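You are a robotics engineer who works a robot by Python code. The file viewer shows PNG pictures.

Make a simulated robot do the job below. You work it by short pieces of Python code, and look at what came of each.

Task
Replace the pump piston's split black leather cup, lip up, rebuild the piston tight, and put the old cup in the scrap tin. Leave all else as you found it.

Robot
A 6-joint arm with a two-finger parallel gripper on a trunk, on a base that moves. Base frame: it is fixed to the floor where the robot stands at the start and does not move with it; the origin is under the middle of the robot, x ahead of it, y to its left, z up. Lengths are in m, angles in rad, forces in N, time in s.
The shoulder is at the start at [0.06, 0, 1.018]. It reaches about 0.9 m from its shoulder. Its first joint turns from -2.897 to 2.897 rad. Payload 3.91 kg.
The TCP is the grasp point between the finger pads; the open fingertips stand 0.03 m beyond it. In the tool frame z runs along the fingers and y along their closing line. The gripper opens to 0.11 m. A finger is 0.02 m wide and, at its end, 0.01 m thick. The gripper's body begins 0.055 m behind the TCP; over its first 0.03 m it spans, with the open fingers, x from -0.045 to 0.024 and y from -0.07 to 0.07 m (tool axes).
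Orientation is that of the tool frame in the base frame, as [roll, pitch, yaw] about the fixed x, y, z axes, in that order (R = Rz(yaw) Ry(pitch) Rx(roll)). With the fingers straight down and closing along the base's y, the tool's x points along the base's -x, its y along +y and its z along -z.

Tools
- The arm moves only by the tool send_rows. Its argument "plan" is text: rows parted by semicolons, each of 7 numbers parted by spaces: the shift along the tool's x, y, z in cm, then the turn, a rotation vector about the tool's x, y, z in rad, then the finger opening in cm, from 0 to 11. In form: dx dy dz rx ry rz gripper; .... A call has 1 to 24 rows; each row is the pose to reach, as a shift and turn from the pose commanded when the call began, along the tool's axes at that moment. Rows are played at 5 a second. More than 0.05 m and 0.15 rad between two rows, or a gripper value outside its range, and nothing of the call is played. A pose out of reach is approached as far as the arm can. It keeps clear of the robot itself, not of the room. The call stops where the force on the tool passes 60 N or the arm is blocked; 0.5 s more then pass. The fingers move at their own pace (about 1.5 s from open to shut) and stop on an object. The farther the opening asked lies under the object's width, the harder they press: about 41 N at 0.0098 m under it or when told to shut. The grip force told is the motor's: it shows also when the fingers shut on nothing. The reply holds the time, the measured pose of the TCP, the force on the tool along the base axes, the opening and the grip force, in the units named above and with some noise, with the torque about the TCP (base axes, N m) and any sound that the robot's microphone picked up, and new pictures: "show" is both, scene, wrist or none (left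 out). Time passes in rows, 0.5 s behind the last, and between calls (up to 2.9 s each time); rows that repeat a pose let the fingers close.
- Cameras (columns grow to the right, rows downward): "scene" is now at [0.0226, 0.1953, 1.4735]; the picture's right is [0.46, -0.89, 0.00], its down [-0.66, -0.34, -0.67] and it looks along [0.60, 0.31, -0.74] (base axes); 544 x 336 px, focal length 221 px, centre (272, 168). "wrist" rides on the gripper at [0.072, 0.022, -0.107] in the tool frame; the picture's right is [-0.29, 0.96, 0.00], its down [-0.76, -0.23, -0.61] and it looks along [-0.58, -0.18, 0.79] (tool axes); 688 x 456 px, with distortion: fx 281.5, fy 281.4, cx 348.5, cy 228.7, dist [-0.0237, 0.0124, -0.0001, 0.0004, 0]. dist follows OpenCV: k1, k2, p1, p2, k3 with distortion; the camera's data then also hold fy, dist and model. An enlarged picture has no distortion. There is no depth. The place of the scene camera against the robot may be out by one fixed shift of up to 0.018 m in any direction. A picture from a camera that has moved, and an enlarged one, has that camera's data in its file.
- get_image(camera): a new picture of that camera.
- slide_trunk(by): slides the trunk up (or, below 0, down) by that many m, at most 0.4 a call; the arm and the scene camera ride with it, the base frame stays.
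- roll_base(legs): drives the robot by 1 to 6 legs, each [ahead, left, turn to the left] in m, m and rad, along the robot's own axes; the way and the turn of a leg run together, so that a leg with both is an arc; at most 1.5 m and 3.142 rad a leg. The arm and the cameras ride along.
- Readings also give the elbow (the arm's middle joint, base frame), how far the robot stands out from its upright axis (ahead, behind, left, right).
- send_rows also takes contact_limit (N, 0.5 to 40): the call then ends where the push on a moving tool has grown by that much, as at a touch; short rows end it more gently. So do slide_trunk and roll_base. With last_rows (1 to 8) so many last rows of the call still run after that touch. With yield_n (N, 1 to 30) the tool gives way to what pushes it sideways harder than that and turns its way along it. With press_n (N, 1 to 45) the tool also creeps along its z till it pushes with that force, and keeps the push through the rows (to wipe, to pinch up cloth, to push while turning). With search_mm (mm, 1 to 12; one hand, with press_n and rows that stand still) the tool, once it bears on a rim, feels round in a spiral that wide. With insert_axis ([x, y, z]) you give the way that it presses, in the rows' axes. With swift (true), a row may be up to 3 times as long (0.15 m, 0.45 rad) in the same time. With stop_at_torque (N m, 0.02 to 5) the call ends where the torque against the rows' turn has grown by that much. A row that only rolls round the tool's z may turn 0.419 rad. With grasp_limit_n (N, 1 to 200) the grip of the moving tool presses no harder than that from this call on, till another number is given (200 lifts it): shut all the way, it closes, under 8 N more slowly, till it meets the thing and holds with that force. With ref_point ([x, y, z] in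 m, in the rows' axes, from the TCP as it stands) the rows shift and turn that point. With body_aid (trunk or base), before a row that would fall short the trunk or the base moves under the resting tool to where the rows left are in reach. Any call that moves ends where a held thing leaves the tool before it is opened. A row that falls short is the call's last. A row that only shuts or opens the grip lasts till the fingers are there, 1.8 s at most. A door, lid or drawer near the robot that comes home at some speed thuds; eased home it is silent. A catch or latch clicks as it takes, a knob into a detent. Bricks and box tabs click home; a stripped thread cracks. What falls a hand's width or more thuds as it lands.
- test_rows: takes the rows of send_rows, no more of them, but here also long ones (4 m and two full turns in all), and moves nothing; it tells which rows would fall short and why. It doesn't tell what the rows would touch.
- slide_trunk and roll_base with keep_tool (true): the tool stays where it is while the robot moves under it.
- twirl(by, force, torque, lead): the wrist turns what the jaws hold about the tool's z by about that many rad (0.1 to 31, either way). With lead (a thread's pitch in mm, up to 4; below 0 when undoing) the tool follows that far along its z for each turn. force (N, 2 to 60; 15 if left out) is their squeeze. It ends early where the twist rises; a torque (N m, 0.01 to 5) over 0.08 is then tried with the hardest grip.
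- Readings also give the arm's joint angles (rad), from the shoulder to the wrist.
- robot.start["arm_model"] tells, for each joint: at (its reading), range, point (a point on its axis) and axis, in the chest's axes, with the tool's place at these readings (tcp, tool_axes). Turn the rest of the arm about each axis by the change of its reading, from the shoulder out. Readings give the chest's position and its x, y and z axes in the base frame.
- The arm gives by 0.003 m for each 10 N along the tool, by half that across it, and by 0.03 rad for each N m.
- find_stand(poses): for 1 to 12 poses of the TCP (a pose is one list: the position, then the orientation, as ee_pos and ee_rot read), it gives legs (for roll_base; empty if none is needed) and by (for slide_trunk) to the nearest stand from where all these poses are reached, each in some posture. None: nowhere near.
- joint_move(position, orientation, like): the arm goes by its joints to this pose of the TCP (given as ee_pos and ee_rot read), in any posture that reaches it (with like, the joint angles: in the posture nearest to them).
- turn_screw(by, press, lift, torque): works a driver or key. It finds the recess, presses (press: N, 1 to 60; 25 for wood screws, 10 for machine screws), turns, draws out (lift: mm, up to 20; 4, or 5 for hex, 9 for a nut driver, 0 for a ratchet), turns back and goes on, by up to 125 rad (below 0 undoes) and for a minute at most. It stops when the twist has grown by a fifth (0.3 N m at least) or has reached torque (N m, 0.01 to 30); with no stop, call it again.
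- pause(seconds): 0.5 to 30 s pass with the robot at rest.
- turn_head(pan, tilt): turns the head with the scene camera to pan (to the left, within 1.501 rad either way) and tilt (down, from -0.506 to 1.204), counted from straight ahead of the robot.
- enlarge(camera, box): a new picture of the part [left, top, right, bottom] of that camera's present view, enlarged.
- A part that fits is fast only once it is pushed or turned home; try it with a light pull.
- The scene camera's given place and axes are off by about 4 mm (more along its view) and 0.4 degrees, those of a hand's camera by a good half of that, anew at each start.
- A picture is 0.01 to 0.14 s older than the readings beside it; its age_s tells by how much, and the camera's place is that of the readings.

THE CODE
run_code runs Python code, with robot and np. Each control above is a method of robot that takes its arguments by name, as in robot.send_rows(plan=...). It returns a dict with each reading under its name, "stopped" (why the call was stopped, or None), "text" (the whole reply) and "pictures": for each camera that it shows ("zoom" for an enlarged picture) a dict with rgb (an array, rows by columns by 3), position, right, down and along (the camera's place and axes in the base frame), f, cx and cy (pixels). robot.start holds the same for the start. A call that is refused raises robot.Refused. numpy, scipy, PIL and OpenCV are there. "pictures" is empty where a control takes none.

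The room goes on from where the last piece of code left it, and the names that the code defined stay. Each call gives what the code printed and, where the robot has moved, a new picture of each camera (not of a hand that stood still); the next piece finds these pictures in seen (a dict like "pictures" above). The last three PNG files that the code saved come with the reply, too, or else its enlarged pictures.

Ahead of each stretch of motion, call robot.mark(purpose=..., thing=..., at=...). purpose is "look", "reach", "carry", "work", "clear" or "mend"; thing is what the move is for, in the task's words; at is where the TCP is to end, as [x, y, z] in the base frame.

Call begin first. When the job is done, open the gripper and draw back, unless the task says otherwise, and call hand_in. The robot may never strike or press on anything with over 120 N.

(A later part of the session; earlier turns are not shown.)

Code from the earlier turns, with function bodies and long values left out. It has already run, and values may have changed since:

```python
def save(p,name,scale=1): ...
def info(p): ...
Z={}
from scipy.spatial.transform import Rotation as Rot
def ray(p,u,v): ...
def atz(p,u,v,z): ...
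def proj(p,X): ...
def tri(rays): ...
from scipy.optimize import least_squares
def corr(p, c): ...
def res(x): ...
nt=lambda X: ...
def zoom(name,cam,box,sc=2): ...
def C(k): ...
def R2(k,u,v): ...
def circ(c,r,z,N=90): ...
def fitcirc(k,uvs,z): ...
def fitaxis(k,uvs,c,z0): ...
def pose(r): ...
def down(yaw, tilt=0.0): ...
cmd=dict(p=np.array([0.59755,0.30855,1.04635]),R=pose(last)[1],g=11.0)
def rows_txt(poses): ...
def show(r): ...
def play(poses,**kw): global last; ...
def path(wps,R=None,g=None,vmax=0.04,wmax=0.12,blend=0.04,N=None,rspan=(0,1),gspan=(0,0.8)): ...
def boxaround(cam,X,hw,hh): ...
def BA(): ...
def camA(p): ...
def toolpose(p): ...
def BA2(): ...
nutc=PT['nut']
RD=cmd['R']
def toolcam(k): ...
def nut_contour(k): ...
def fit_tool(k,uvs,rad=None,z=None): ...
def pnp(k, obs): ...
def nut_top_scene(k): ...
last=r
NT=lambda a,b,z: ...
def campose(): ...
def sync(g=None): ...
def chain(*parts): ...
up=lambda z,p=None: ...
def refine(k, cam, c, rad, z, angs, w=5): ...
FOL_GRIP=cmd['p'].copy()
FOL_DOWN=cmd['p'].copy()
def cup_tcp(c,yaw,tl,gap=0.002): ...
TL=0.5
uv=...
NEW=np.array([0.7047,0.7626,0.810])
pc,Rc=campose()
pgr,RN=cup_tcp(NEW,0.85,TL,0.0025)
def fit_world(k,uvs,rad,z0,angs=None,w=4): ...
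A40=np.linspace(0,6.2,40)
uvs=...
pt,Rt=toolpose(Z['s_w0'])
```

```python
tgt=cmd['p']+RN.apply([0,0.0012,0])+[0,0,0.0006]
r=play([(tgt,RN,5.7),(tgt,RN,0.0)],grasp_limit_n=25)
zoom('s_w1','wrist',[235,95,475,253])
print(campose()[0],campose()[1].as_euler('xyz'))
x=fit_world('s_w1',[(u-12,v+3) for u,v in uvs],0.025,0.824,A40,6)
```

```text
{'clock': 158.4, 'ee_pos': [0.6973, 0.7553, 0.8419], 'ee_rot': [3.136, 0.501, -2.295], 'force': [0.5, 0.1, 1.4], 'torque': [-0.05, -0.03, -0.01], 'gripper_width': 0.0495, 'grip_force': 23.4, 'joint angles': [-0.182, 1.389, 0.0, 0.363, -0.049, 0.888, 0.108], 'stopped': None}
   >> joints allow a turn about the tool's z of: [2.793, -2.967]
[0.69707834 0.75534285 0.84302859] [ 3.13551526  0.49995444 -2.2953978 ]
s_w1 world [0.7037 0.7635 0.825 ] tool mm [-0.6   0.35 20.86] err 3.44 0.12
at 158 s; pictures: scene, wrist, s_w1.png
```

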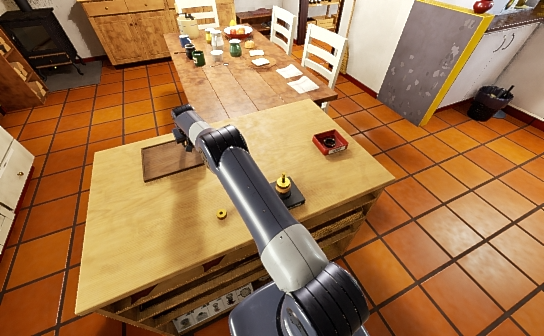

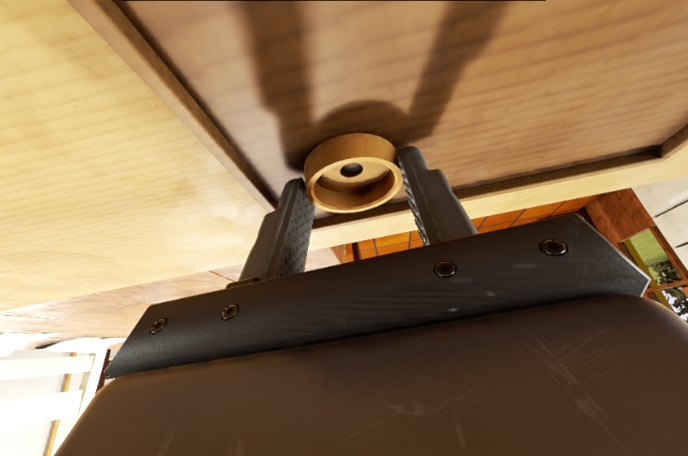

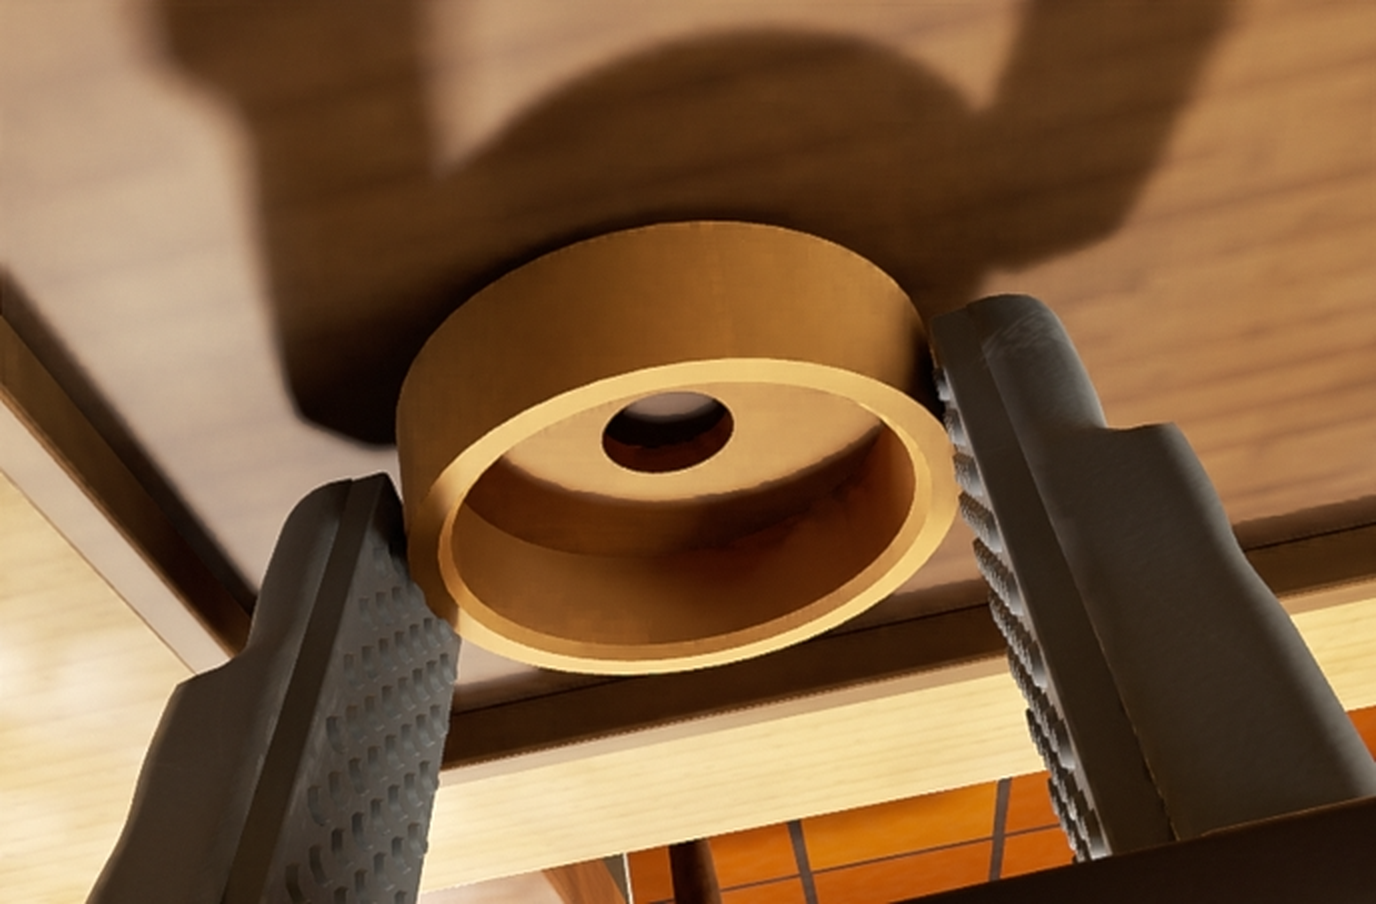

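```python
LIP_T=np.array([-0.0006,0.0003,0.0209]); BOT_T=LIP_T+0.014*np.array([np.sin(TL),0,np.cos(TL)])
sync()
RP=down(0.95,TL)
AXW=np.array([0.5702,0.3036,0])
over=up(0.943,AXW)-RP.apply(BOT_T); seat=up(0.893,AXW)-RP.apply(BOT_T)
robot.mark(purpose='carry',thing='new leather cup',at=seat.tolist())
p0=cmd['p'].copy()
rows=path([p0+[-0.008,-0.01,0.06],over+0.12*(p0-over)*[1,1,0]+[0,0,0.035],over+[0,0,0.02],over],RP,0.0,vmax=0.038,blend=0.05,rspan=(0.1,0.9)); print(len(rows))
q=robot.test_rows(plan=rows_txt(rows+[(seat,RP,0)]))['text']; print(q)
if q.startswith('every'):
    r=play(rows)
zoom('t_w','wrist',[215,40,495,225]); zoom('t_s','scene',boxaround('scene',nutc-[0,0,0.01],34,21))
print(campose()[0],campose()[1].as_euler('xyz'),over,RP.as_euler('xyz'))
```

```text
20
every row is in reach
{'clock': 163.6, 'ee_pos': [0.5636, 0.2942, 0.9745], 'ee_rot': [-3.138, 0.504, -2.188], 'force': [-0.2, -0.3, -0.3], 'torque': [0.02, 0.0, 0.07], 'gripper_width': 0.0495, 'grip_force': 23.9, 'joint angles': [0.471, 0.188, 0.0, 2.033, 0.567, 0.588, -1.094], 'stopped': None}
   >> joints allow a turn about the tool's z of: [4.014, -1.92]
[0.56443635 0.29399876 0.9743748 ] [-3.13992525  0.50255962 -2.18764211] [0.56430928 0.29484677 0.97505382] [ 3.14159265  0.5        -2.19159265]
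at 164 s; pictures: scene, wrist, t_w.png, t_s.png
```

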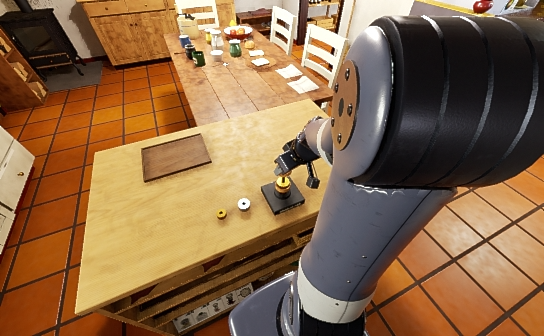

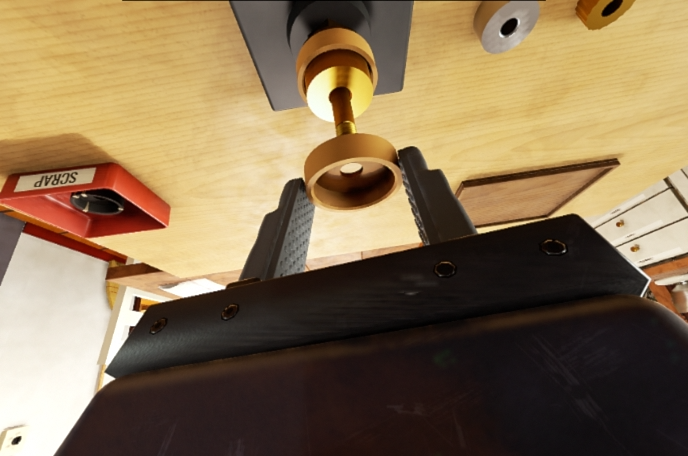

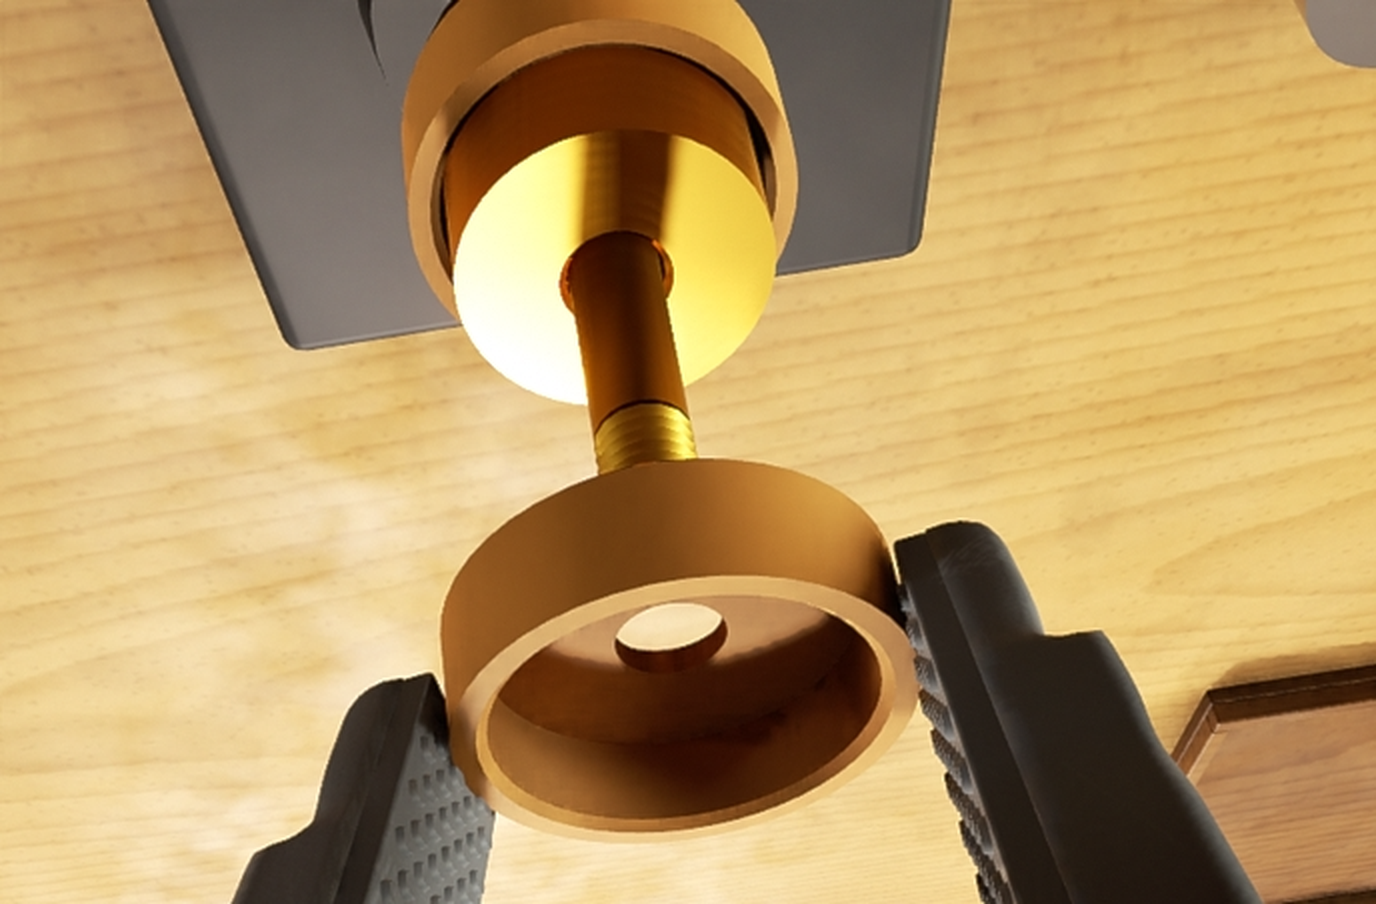

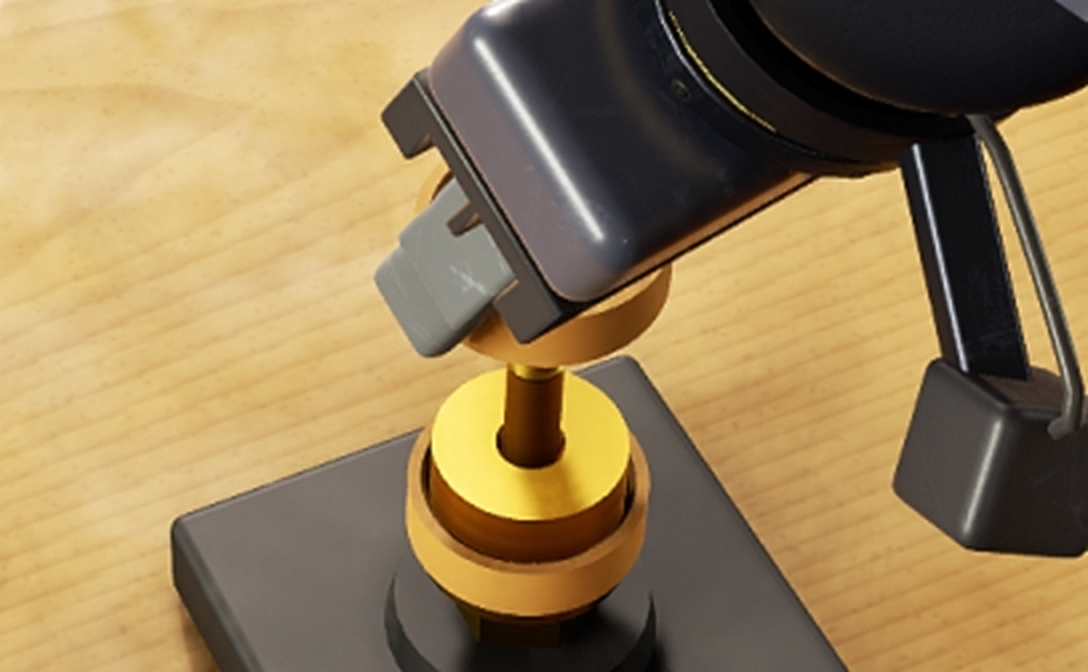

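```python
zoom('t_w2','wrist',[280,30,420,140]); zoom('t_w3','wrist',[280,110,430,222]); zoom('t_s2','scene',boxaround('scene',nutc+[0,0,0.005],20,13))
def xfer(k1,k2,uvs): return [(proj(Z[k2],sum(ray(Z[k1],u/2-.25,v/2-.25)))[0]+.25)*2 for u,v in uvs]
sp=xfer('t_w','t_w2',[(453,285),(480,200),(550,145),(630,129),(710,150),(765,210),(776,260),(750,335),(700,377),(560,401),(490,367)])
lp=xfer('t_w','t_w3',[(461,745),(490,678),(580,611),(730,574),(830,589),(895,628),(915,690),(880,757),(790,816),(650,843),(540,825)])
A80=np.linspace(0,6.25,80)
for rad in (0.02,0.0202): xs=fit_world('t_w2',sp,rad,0.892,A80,4)
xl=fit_world('t_w3',lp,0.025,0.957,A80,4)
xb=fit_world('t_w',[(442,610),(470,555),(540,502),(620,470),(715,458),(800,474),(860,510),(890,555)],0.025,0.943)
```

```text
t_w2 world [0.5675 0.301  0.8925] tool mm [32.86  1.66 75.4 ] err 0.85 0.06
t_w2 world [0.5684 0.3019 0.8911] tool mm [32.49  1.49 77.22] err 0.86 0.06
t_w3 world [0.5705 0.3033 0.956 ] tool mm [-0.9   0.5  21.43] err 1.16 0.12
t_w world [0.5701 0.3024 0.9428] tool mm [ 6.31  0.29 32.55] err 0.19 0.05
at 164 s; pictures: t_w2.png, t_w3.png, t_s2.png
```

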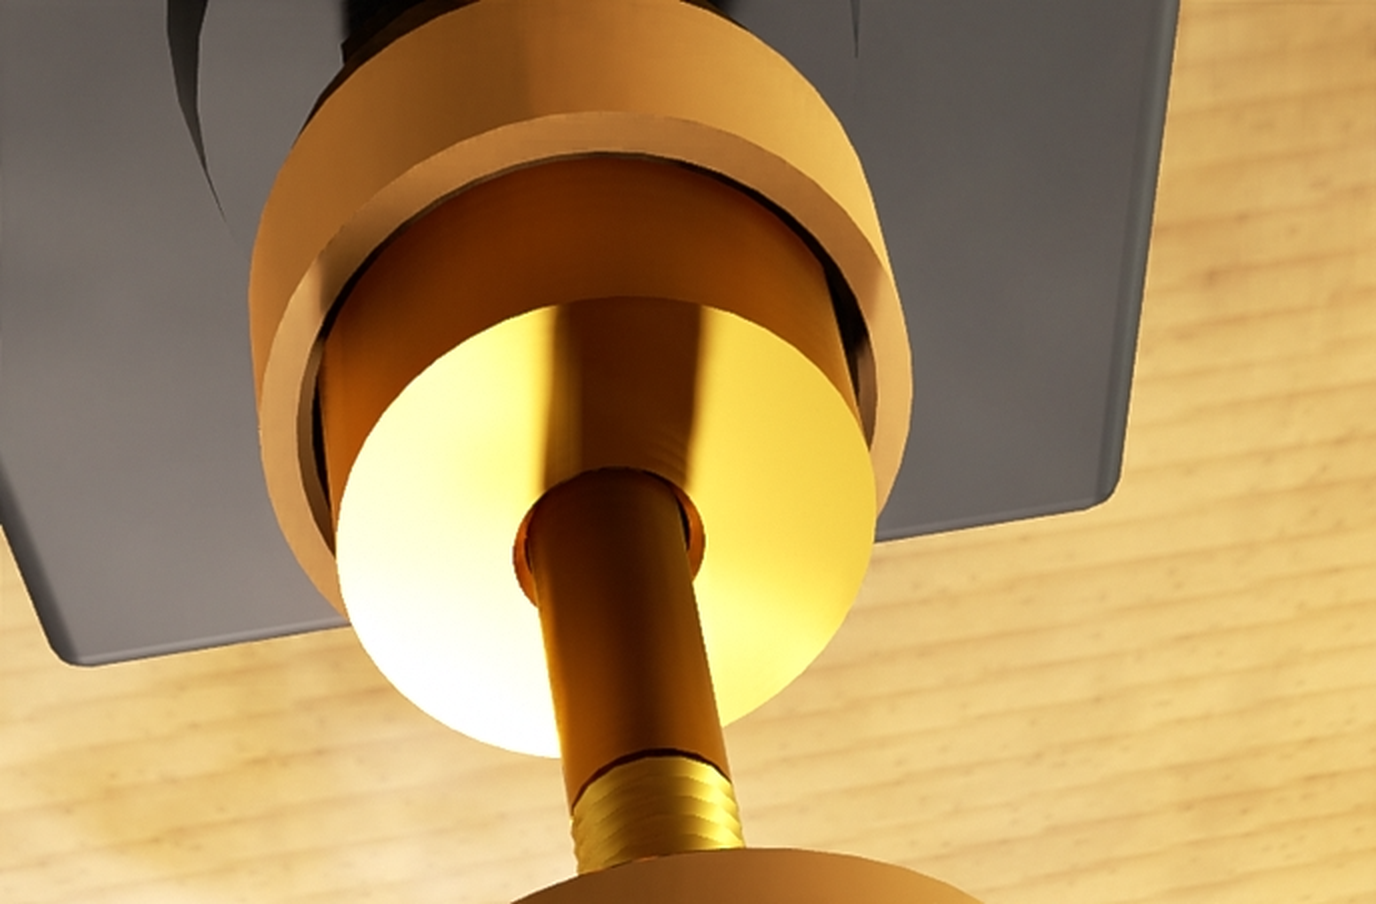

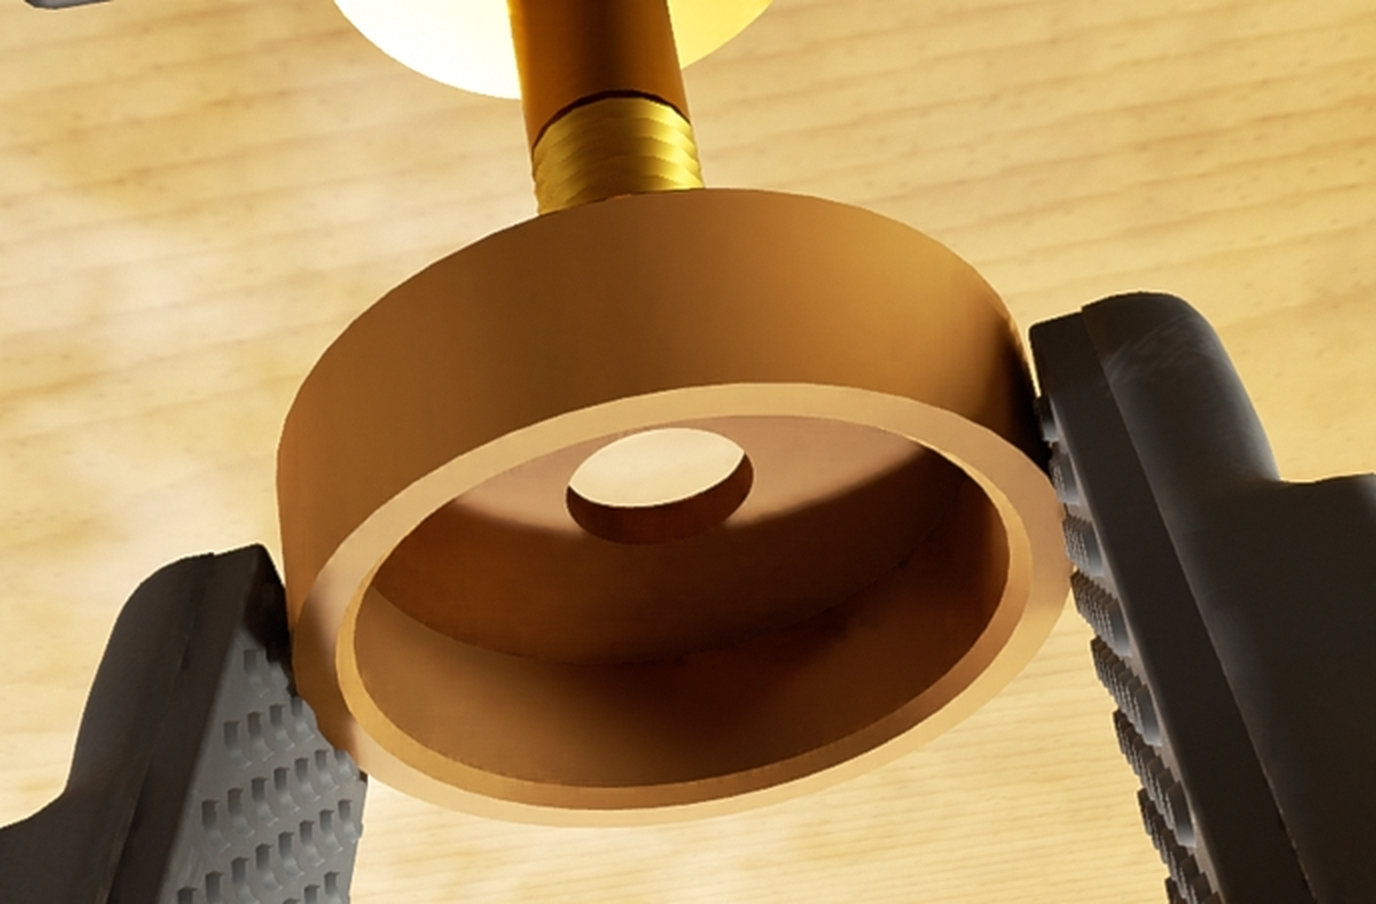

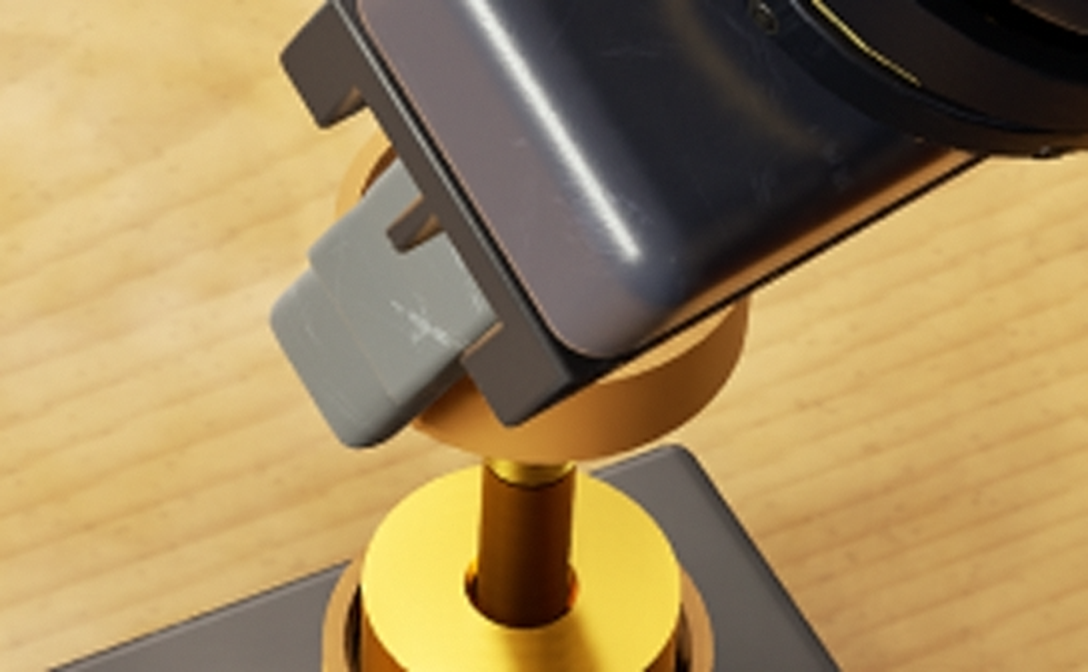

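```python
def az(k,u,v):
    o,d=R2(k,u,v); return np.arctan2(d[1],d[0])
a_rod=(az('t_w3',529,130)+az('t_w3',687,105))/2; a_cup=(az('t_w3',280,520)+az('t_w3',1030,385))/2; a_hole=az('t_w3',660,486)
D=np.linalg.norm((AXW-C('t_w3')['position'])[:2]); print(a_rod,(a_rod-a_cup)*D,(a_rod-a_hole)*D)
p1=cmd['p']+[-0.0014,-0.0004,0]
rows=[(p1-[0,0,dz],RP,0) for dz in (0.003,0.006,0.008,0.0095,0.011,0.0125,0.014,0.0155,0.017,0.019)]
r=play(rows,contact_limit=4)
zoom('u_w','wrist',[270,95,440,222]); zoom('u_s','scene',boxaround('scene',nutc-[0,0,0.01],26,16))
print(campose()[0],campose()[1].as_euler('xyz'))
```

```text
0.8139127633375302 0.0009446437527158368 0.000798678131853576
{'clock': 165.9, 'ee_pos': [0.5639, 0.2939, 0.9548], 'ee_rot': [-3.137, 0.503, -2.186], 'force': [-1.6, 0.3, -0.3], 'torque': [0.02, 0.01, 0.0], 'gripper_width': 0.0495, 'grip_force': 23.9, 'joint angles': [0.471, 0.229, 0.0, 2.063, 0.632, 0.529, -1.169], 'stopped': None}
   >> joints allow a turn about the tool's z of: [4.189, -1.745]
[0.56360965 0.29364862 0.95700508] [-3.13836367  0.5025592  -2.18574839]
at 166 s; pictures: scene, wrist, u_w.png, u_s.png
```

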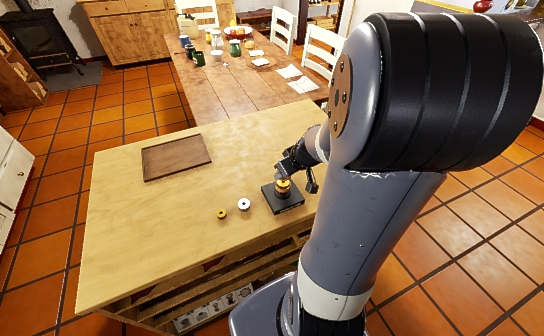

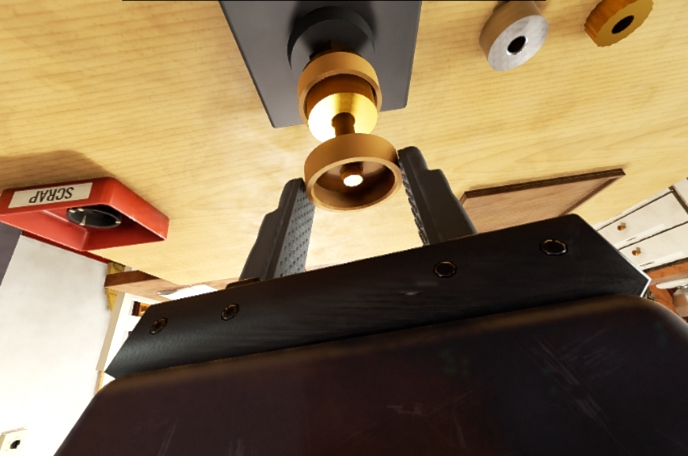

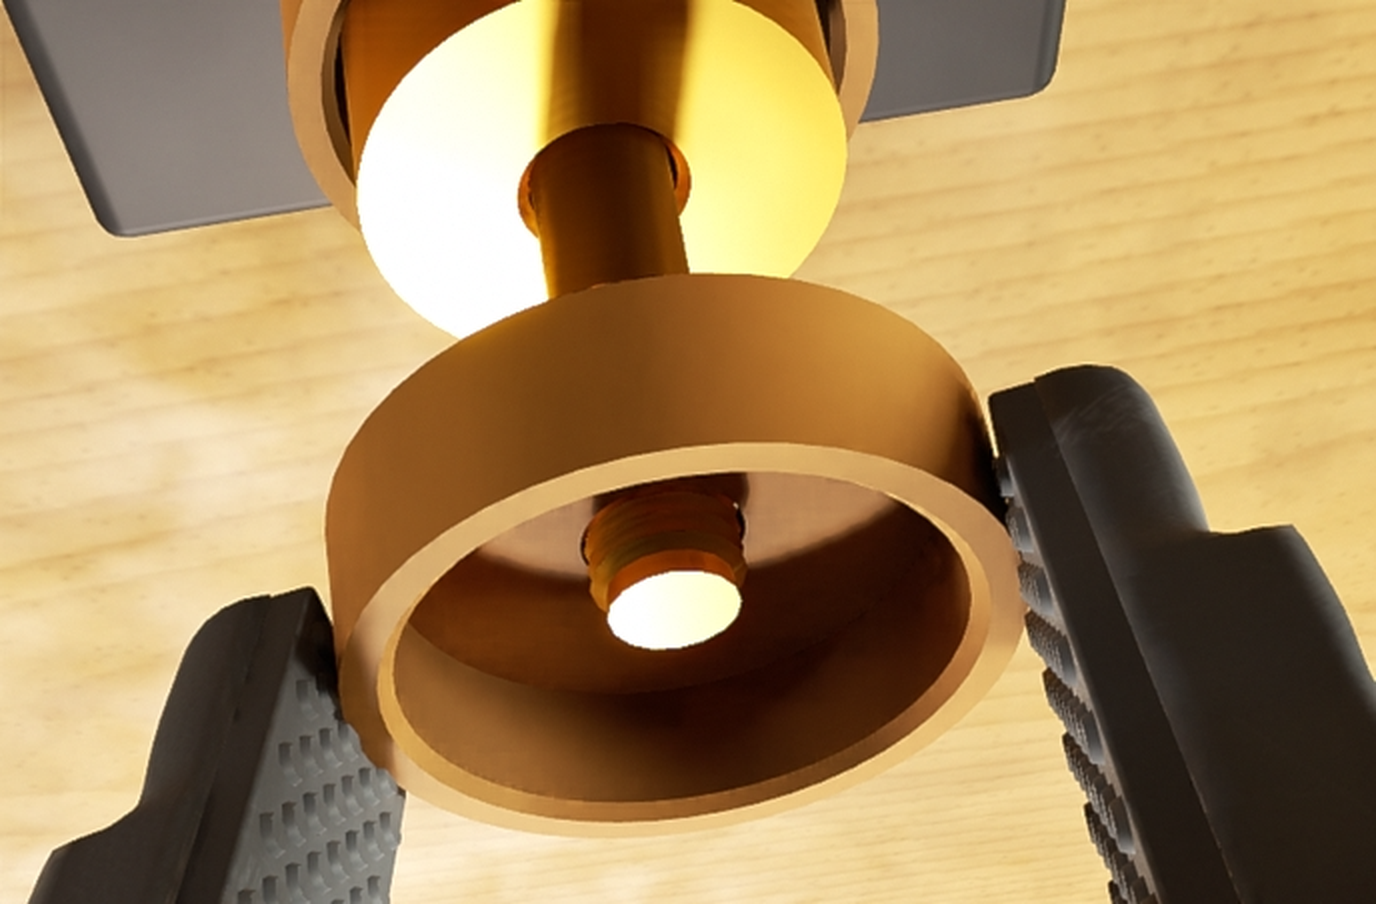

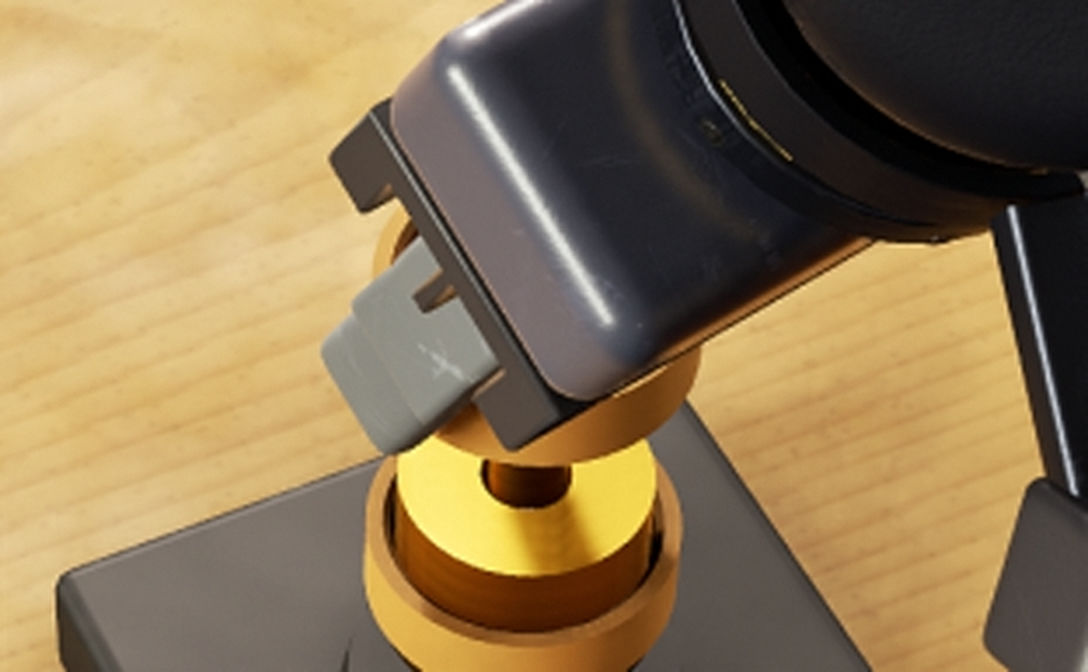

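```python
p1=cmd['p']+[-0.0002,0,0]
rows=[(p1-[0,0,dz],RP,0) for dz in [0.004,0.009,0.014,0.019,0.023,0.026]+list(np.arange(0.028,0.039,0.0015))]
r=play(rows,contact_limit=5)
zoom('v_w','wrist',[260,75,450,230]); zoom('v_s','scene',boxaround('scene',nutc-[0,0,0.025],26,16))
print(campose()[0],campose()[1].as_euler('xyz'),seat)
```

```text
{'clock': 168.8, 'ee_pos': [0.5642, 0.2943, 0.9242], 'ee_rot': [-3.137, 0.504, -2.188], 'force': [-0.3, 0.0, 2.4], 'torque': [0.04, 0.01, 0.01], 'gripper_width': 0.0495, 'grip_force': 23.9, 'joint angles': [0.469, 0.314, 0.0, 2.096, 0.778, 0.438, -1.335], 'stopped': "stopped in row 12: the force on the tool changed by as much as was asked; the commanded pose now lies on the row's line, as far along as the tool got"}
   >> joints allow a turn about the tool's z of: [4.363, -1.571]
   >> stopped in row 12: the force on the tool changed by as much as was asked; the commanded pose now lies on the row's line, as far along as the tool got
[0.56277615 0.29341735 0.92445758] [-3.14154446  0.50355182 -2.1893375 ] [0.56430928 0.29484677 0.92505382]
at 169 s; pictures: scene, wrist, v_w.png, v_s.png
```

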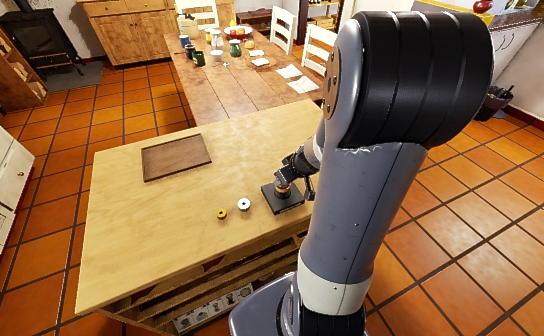

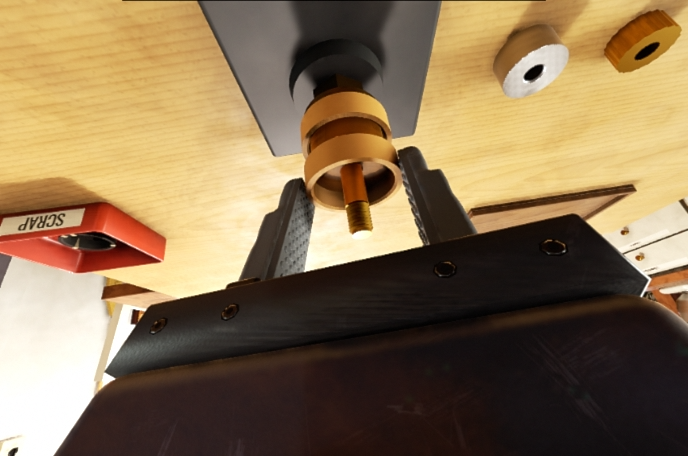

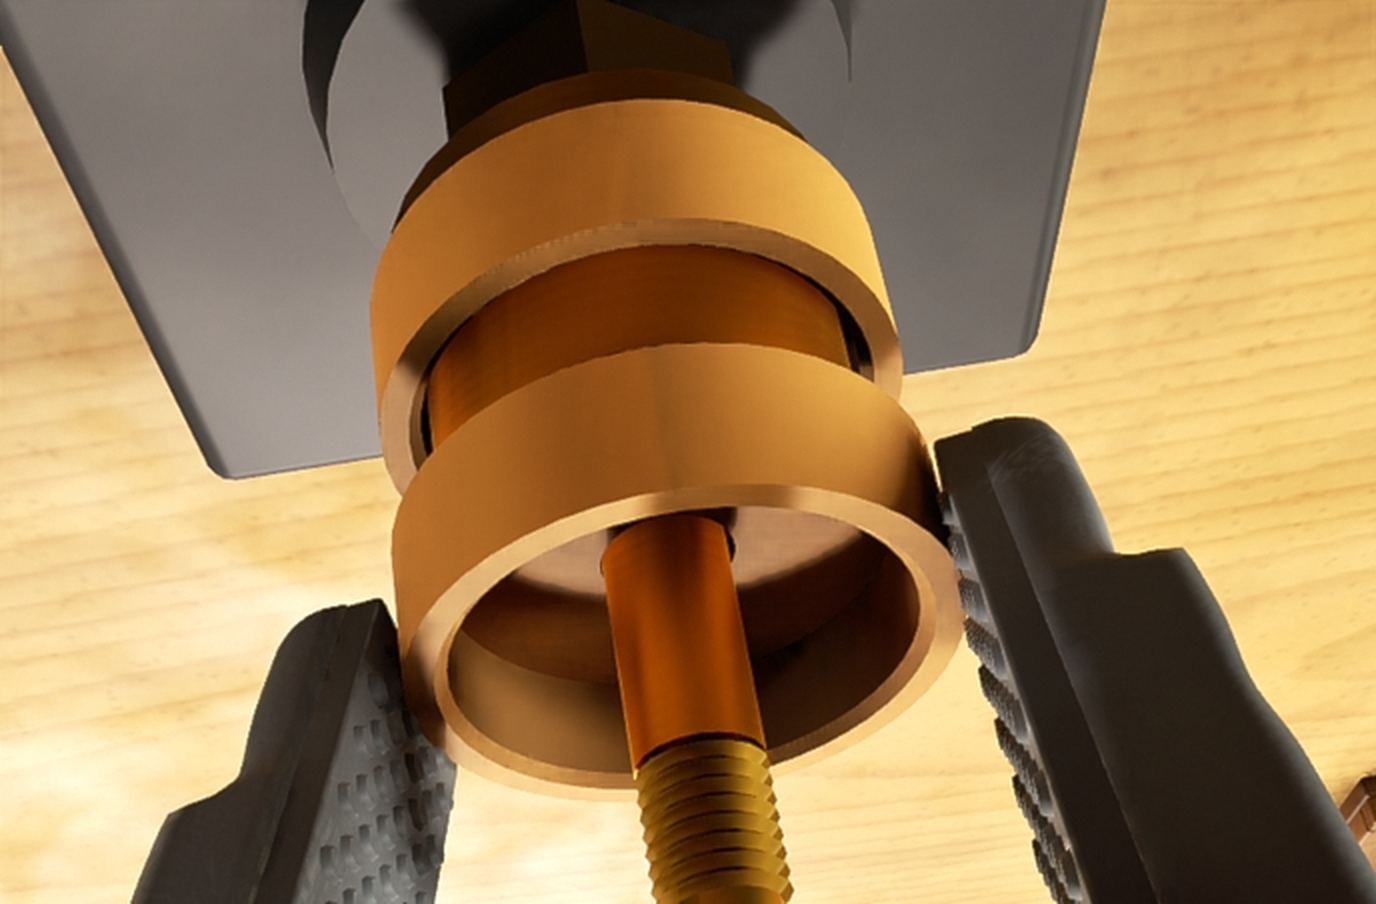

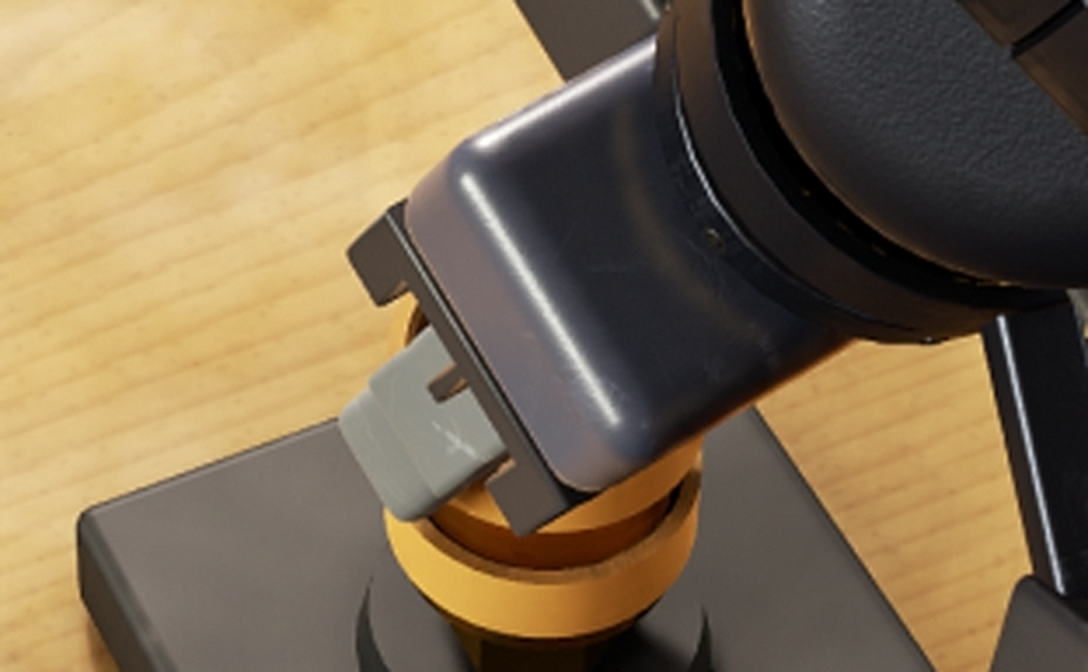

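```python
cmd.update(p=np.r_[p1[:2],0.9243]); p0=cmd['p'].copy()
robot.mark(purpose='clear',thing='new leather cup',at=(p0+[0,0,0.06]).tolist())
play([(p0,RP,6.6)])
robot.mark(purpose='reach',thing='piston follower (washer)',at=FOL_DOWN.tolist())
cmd['R']=Rot.concatenate([campose()[1],pose(last)[1],RP]).mean()
FD=np.array([0.4862,0.4160,0.8495])
rows=path([p0+[0,0,0.08],up(1.0,FD),FD],RD,5.4,vmax=0.035,blend=0.05,rspan=(0.1,0.8),gspan=(0.4,0.8))
for p_,R_,g_ in rows: print(nt(p_+R_.apply([0.0095,-g_/200,0.03])-up(0.9335)),end=' ')
r=play(rows)
zoom('x_w','wrist',[250,90,460,230])
print(campose()[0],campose()[1].as_euler('xyz'))
uvF=[(438,610),(470,495),(560,412),(685,383),(800,411),(895,490),(934,600),(900,712),(800,801),(685,826),(570,802),(478,727)]
def fitF(k):
    x=fit_tool(k,xfer('m_w','m_w',uvF),rad=0.02)[0]/1000
    for w in (16,4):
        uv2=np.array(refine(k,toolcam(k),x,0.02,x[2],np.linspace(0,6.2,60),w)); p=toolcam(k)
        s=least_squares(lambda x:np.linalg.norm(np.array([atz(p,u/2-.25,v/2-.25,x[2])[:2] for u,v in uv2])-x[:2],axis=1)-0.02,x,x_scale=0.01,loss='soft_l1',f_scale=0.0001); x=s.x
    print(k,(x*1000).round(2),np.median(np.abs(s.fun))*1000); return x
fitF('m_w'); fitF('l_w'); fitF('x_w')
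```

```text
{'clock': 169.4, 'ee_pos': [0.5627, 0.2935, 0.9239], 'ee_rot': [-3.137, 0.502, -2.188], 'force': [0.2, -0.3, 0.0], 'torque': [-0.01, -0.01, 0.01], 'gripper_width': 0.0665, 'grip_force': 0.0, 'joint angles': [0.469, 0.314, 0.0, 2.1, 0.78, 0.435, -1.337], 'stopped': None}
   >> mean force: [0.29, -0.2, 0.98]
   >> joints allow a turn about the tool's z of: [4.363, -1.571]
[ 0.0005 -0.033  -0.0353] [ 0.0005 -0.033  -0.0214] [-0.     -0.0323  0.0015] [-0.0003 -0.0195  0.0281] [0.0024 0.0094 0.0375] [0.0055 0.0406 0.0367] [0.0085 0.0731 0.0346] [0.0105 0.1005 0.0185] [ 0.0092  0.1104 -0.0113] [ 0.0064  0.112  -0.0426] [ 0.0061  0.1122 -0.0733] [ 0.0061  0.1122 -0.096 ] [ 0.0061  0.1122 -0.1096] [ 0.0061  0.1122 -0.114 ] {'clock': 172.7, 'ee_pos': [0.4851, 0.4145, 0.8494], 'ee_rot': [3.142, -0.002, -2.385], 'force': [0.0, 0.4, -0.1], 'torque': [-0.02, -0.02, 0.0], 'gripper_width': 0.0539, 'grip_force': 0.0, 'joint angles': [-0.08, 0.623, 0.0, 1.822, 0.002, 0.698, 0.079], 'stopped': None}
   >> joints allow a turn about the tool's z of: [2.793, -2.967]
[0.48628975 0.41556467 0.84978104] [-3.14157540e+00 -1.65255644e-03 -2.38526077e+00]
m_w [ 0.49  0.48 22.1 ] 0.02436824316054062
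l_w [ 0.51  0.48 22.13] 0.033154177988999056
x_w [2.900e-01 2.000e-02 2.209e+01] 0.021849622360198967
at 173 s; pictures: scene, wrist, x_w.png
```

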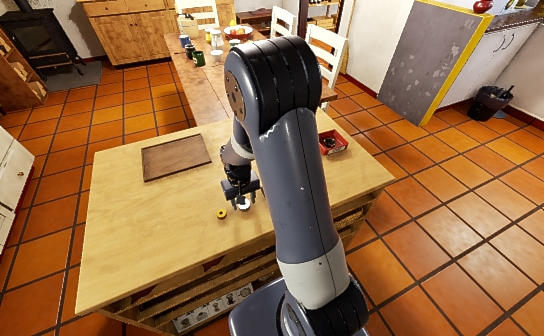

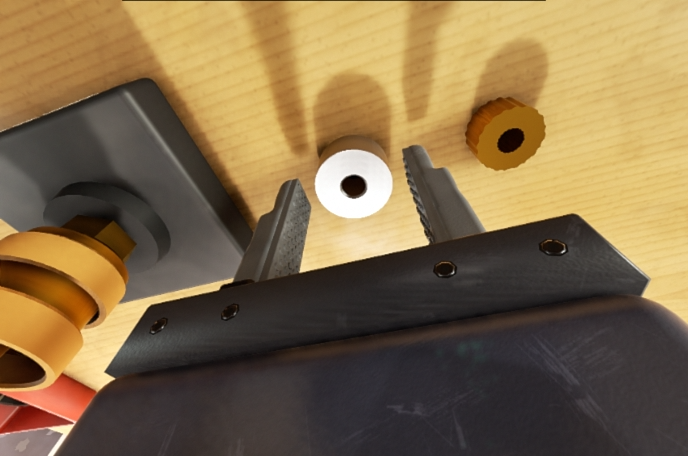

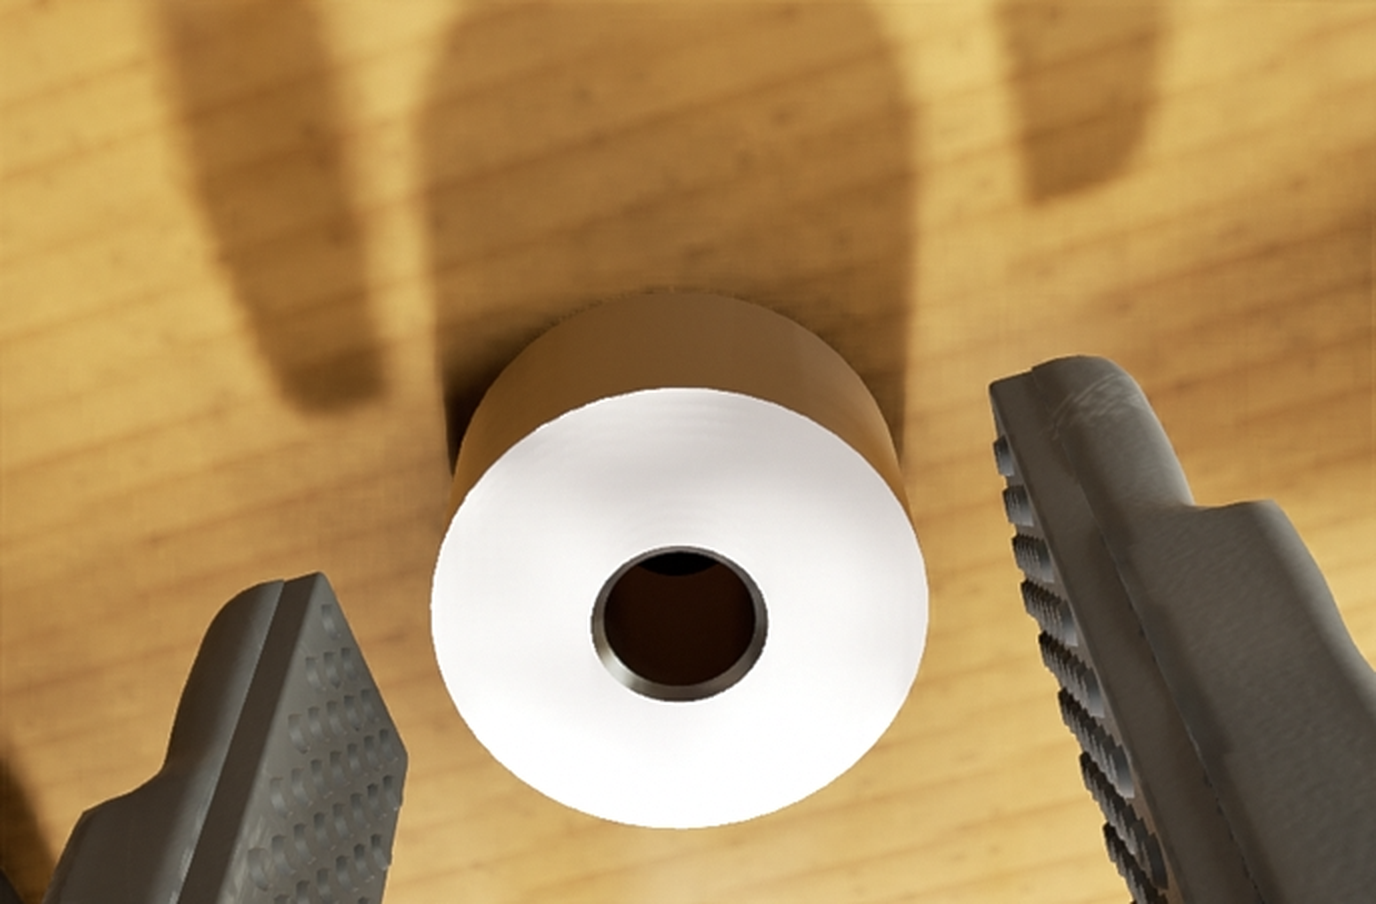

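```python
p0=cmd['p'].copy()
r=play([(p0,RD,2.8)],grasp_limit_n=200)
robot.mark(purpose='carry',thing='piston follower (washer)',at=FOL_GRIP.tolist())
AXF=np.array([0.5702,0.3035,0])
if 0.037<r['gripper_width']<0.042:
    r=play(path([up(1.01,p0),up(1.01,AXF),up(0.9865,AXF)],vmax=0.035,blend=0.055))
zoom('y_w','wrist',[250,90,460,230]); zoom('y_s','scene',boxaround('scene',nutc,34,21)); zoom('y_w2','wrist',[240,0,460,200])
print(campose()[0],campose()[1].as_euler('xyz')); fitF('y_w')
```

```text
{'clock': 173.4, 'ee_pos': [0.4863, 0.4157, 0.849], 'ee_rot': [3.142, -0.002, -2.385], 'force': [1.0, 0.5, 0.2], 'torque': [-0.03, -0.01, 0.0], 'gripper_width': 0.04, 'grip_force': 41.0, 'joint angles': [-0.08, 0.621, 0.0, 1.824, 0.0, 0.698, 0.079], 'stopped': None}
   >> mean force: [0.28, -0.31, 0.13]
   >> joints allow a turn about the tool's z of: [2.793, -2.967]
{'clock': 176.2, 'ee_pos': [0.5706, 0.3017, 0.9859], 'ee_rot': [3.142, -0.004, -2.385], 'force': [0.7, -0.7, -2.0], 'torque': [0.01, 0.03, 0.03], 'gripper_width': 0.04, 'grip_force': 41.2, 'joint angles': [0.293, 0.342, 0.0, 1.702, 0.0, 1.101, -0.295], 'stopped': None}
   >> joints allow a turn about the tool's z of: [3.316, -2.618]
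[0.57071552 0.30256756 0.98660366] [ 3.14085127e+00 -2.49607330e-03 -2.38368821e+00]
y_w [-0.47  0.65 22.75] 0.031108300315852225
at 176 s; pictures: scene, wrist, y_w.png, y_s.png, y_w2.png
```

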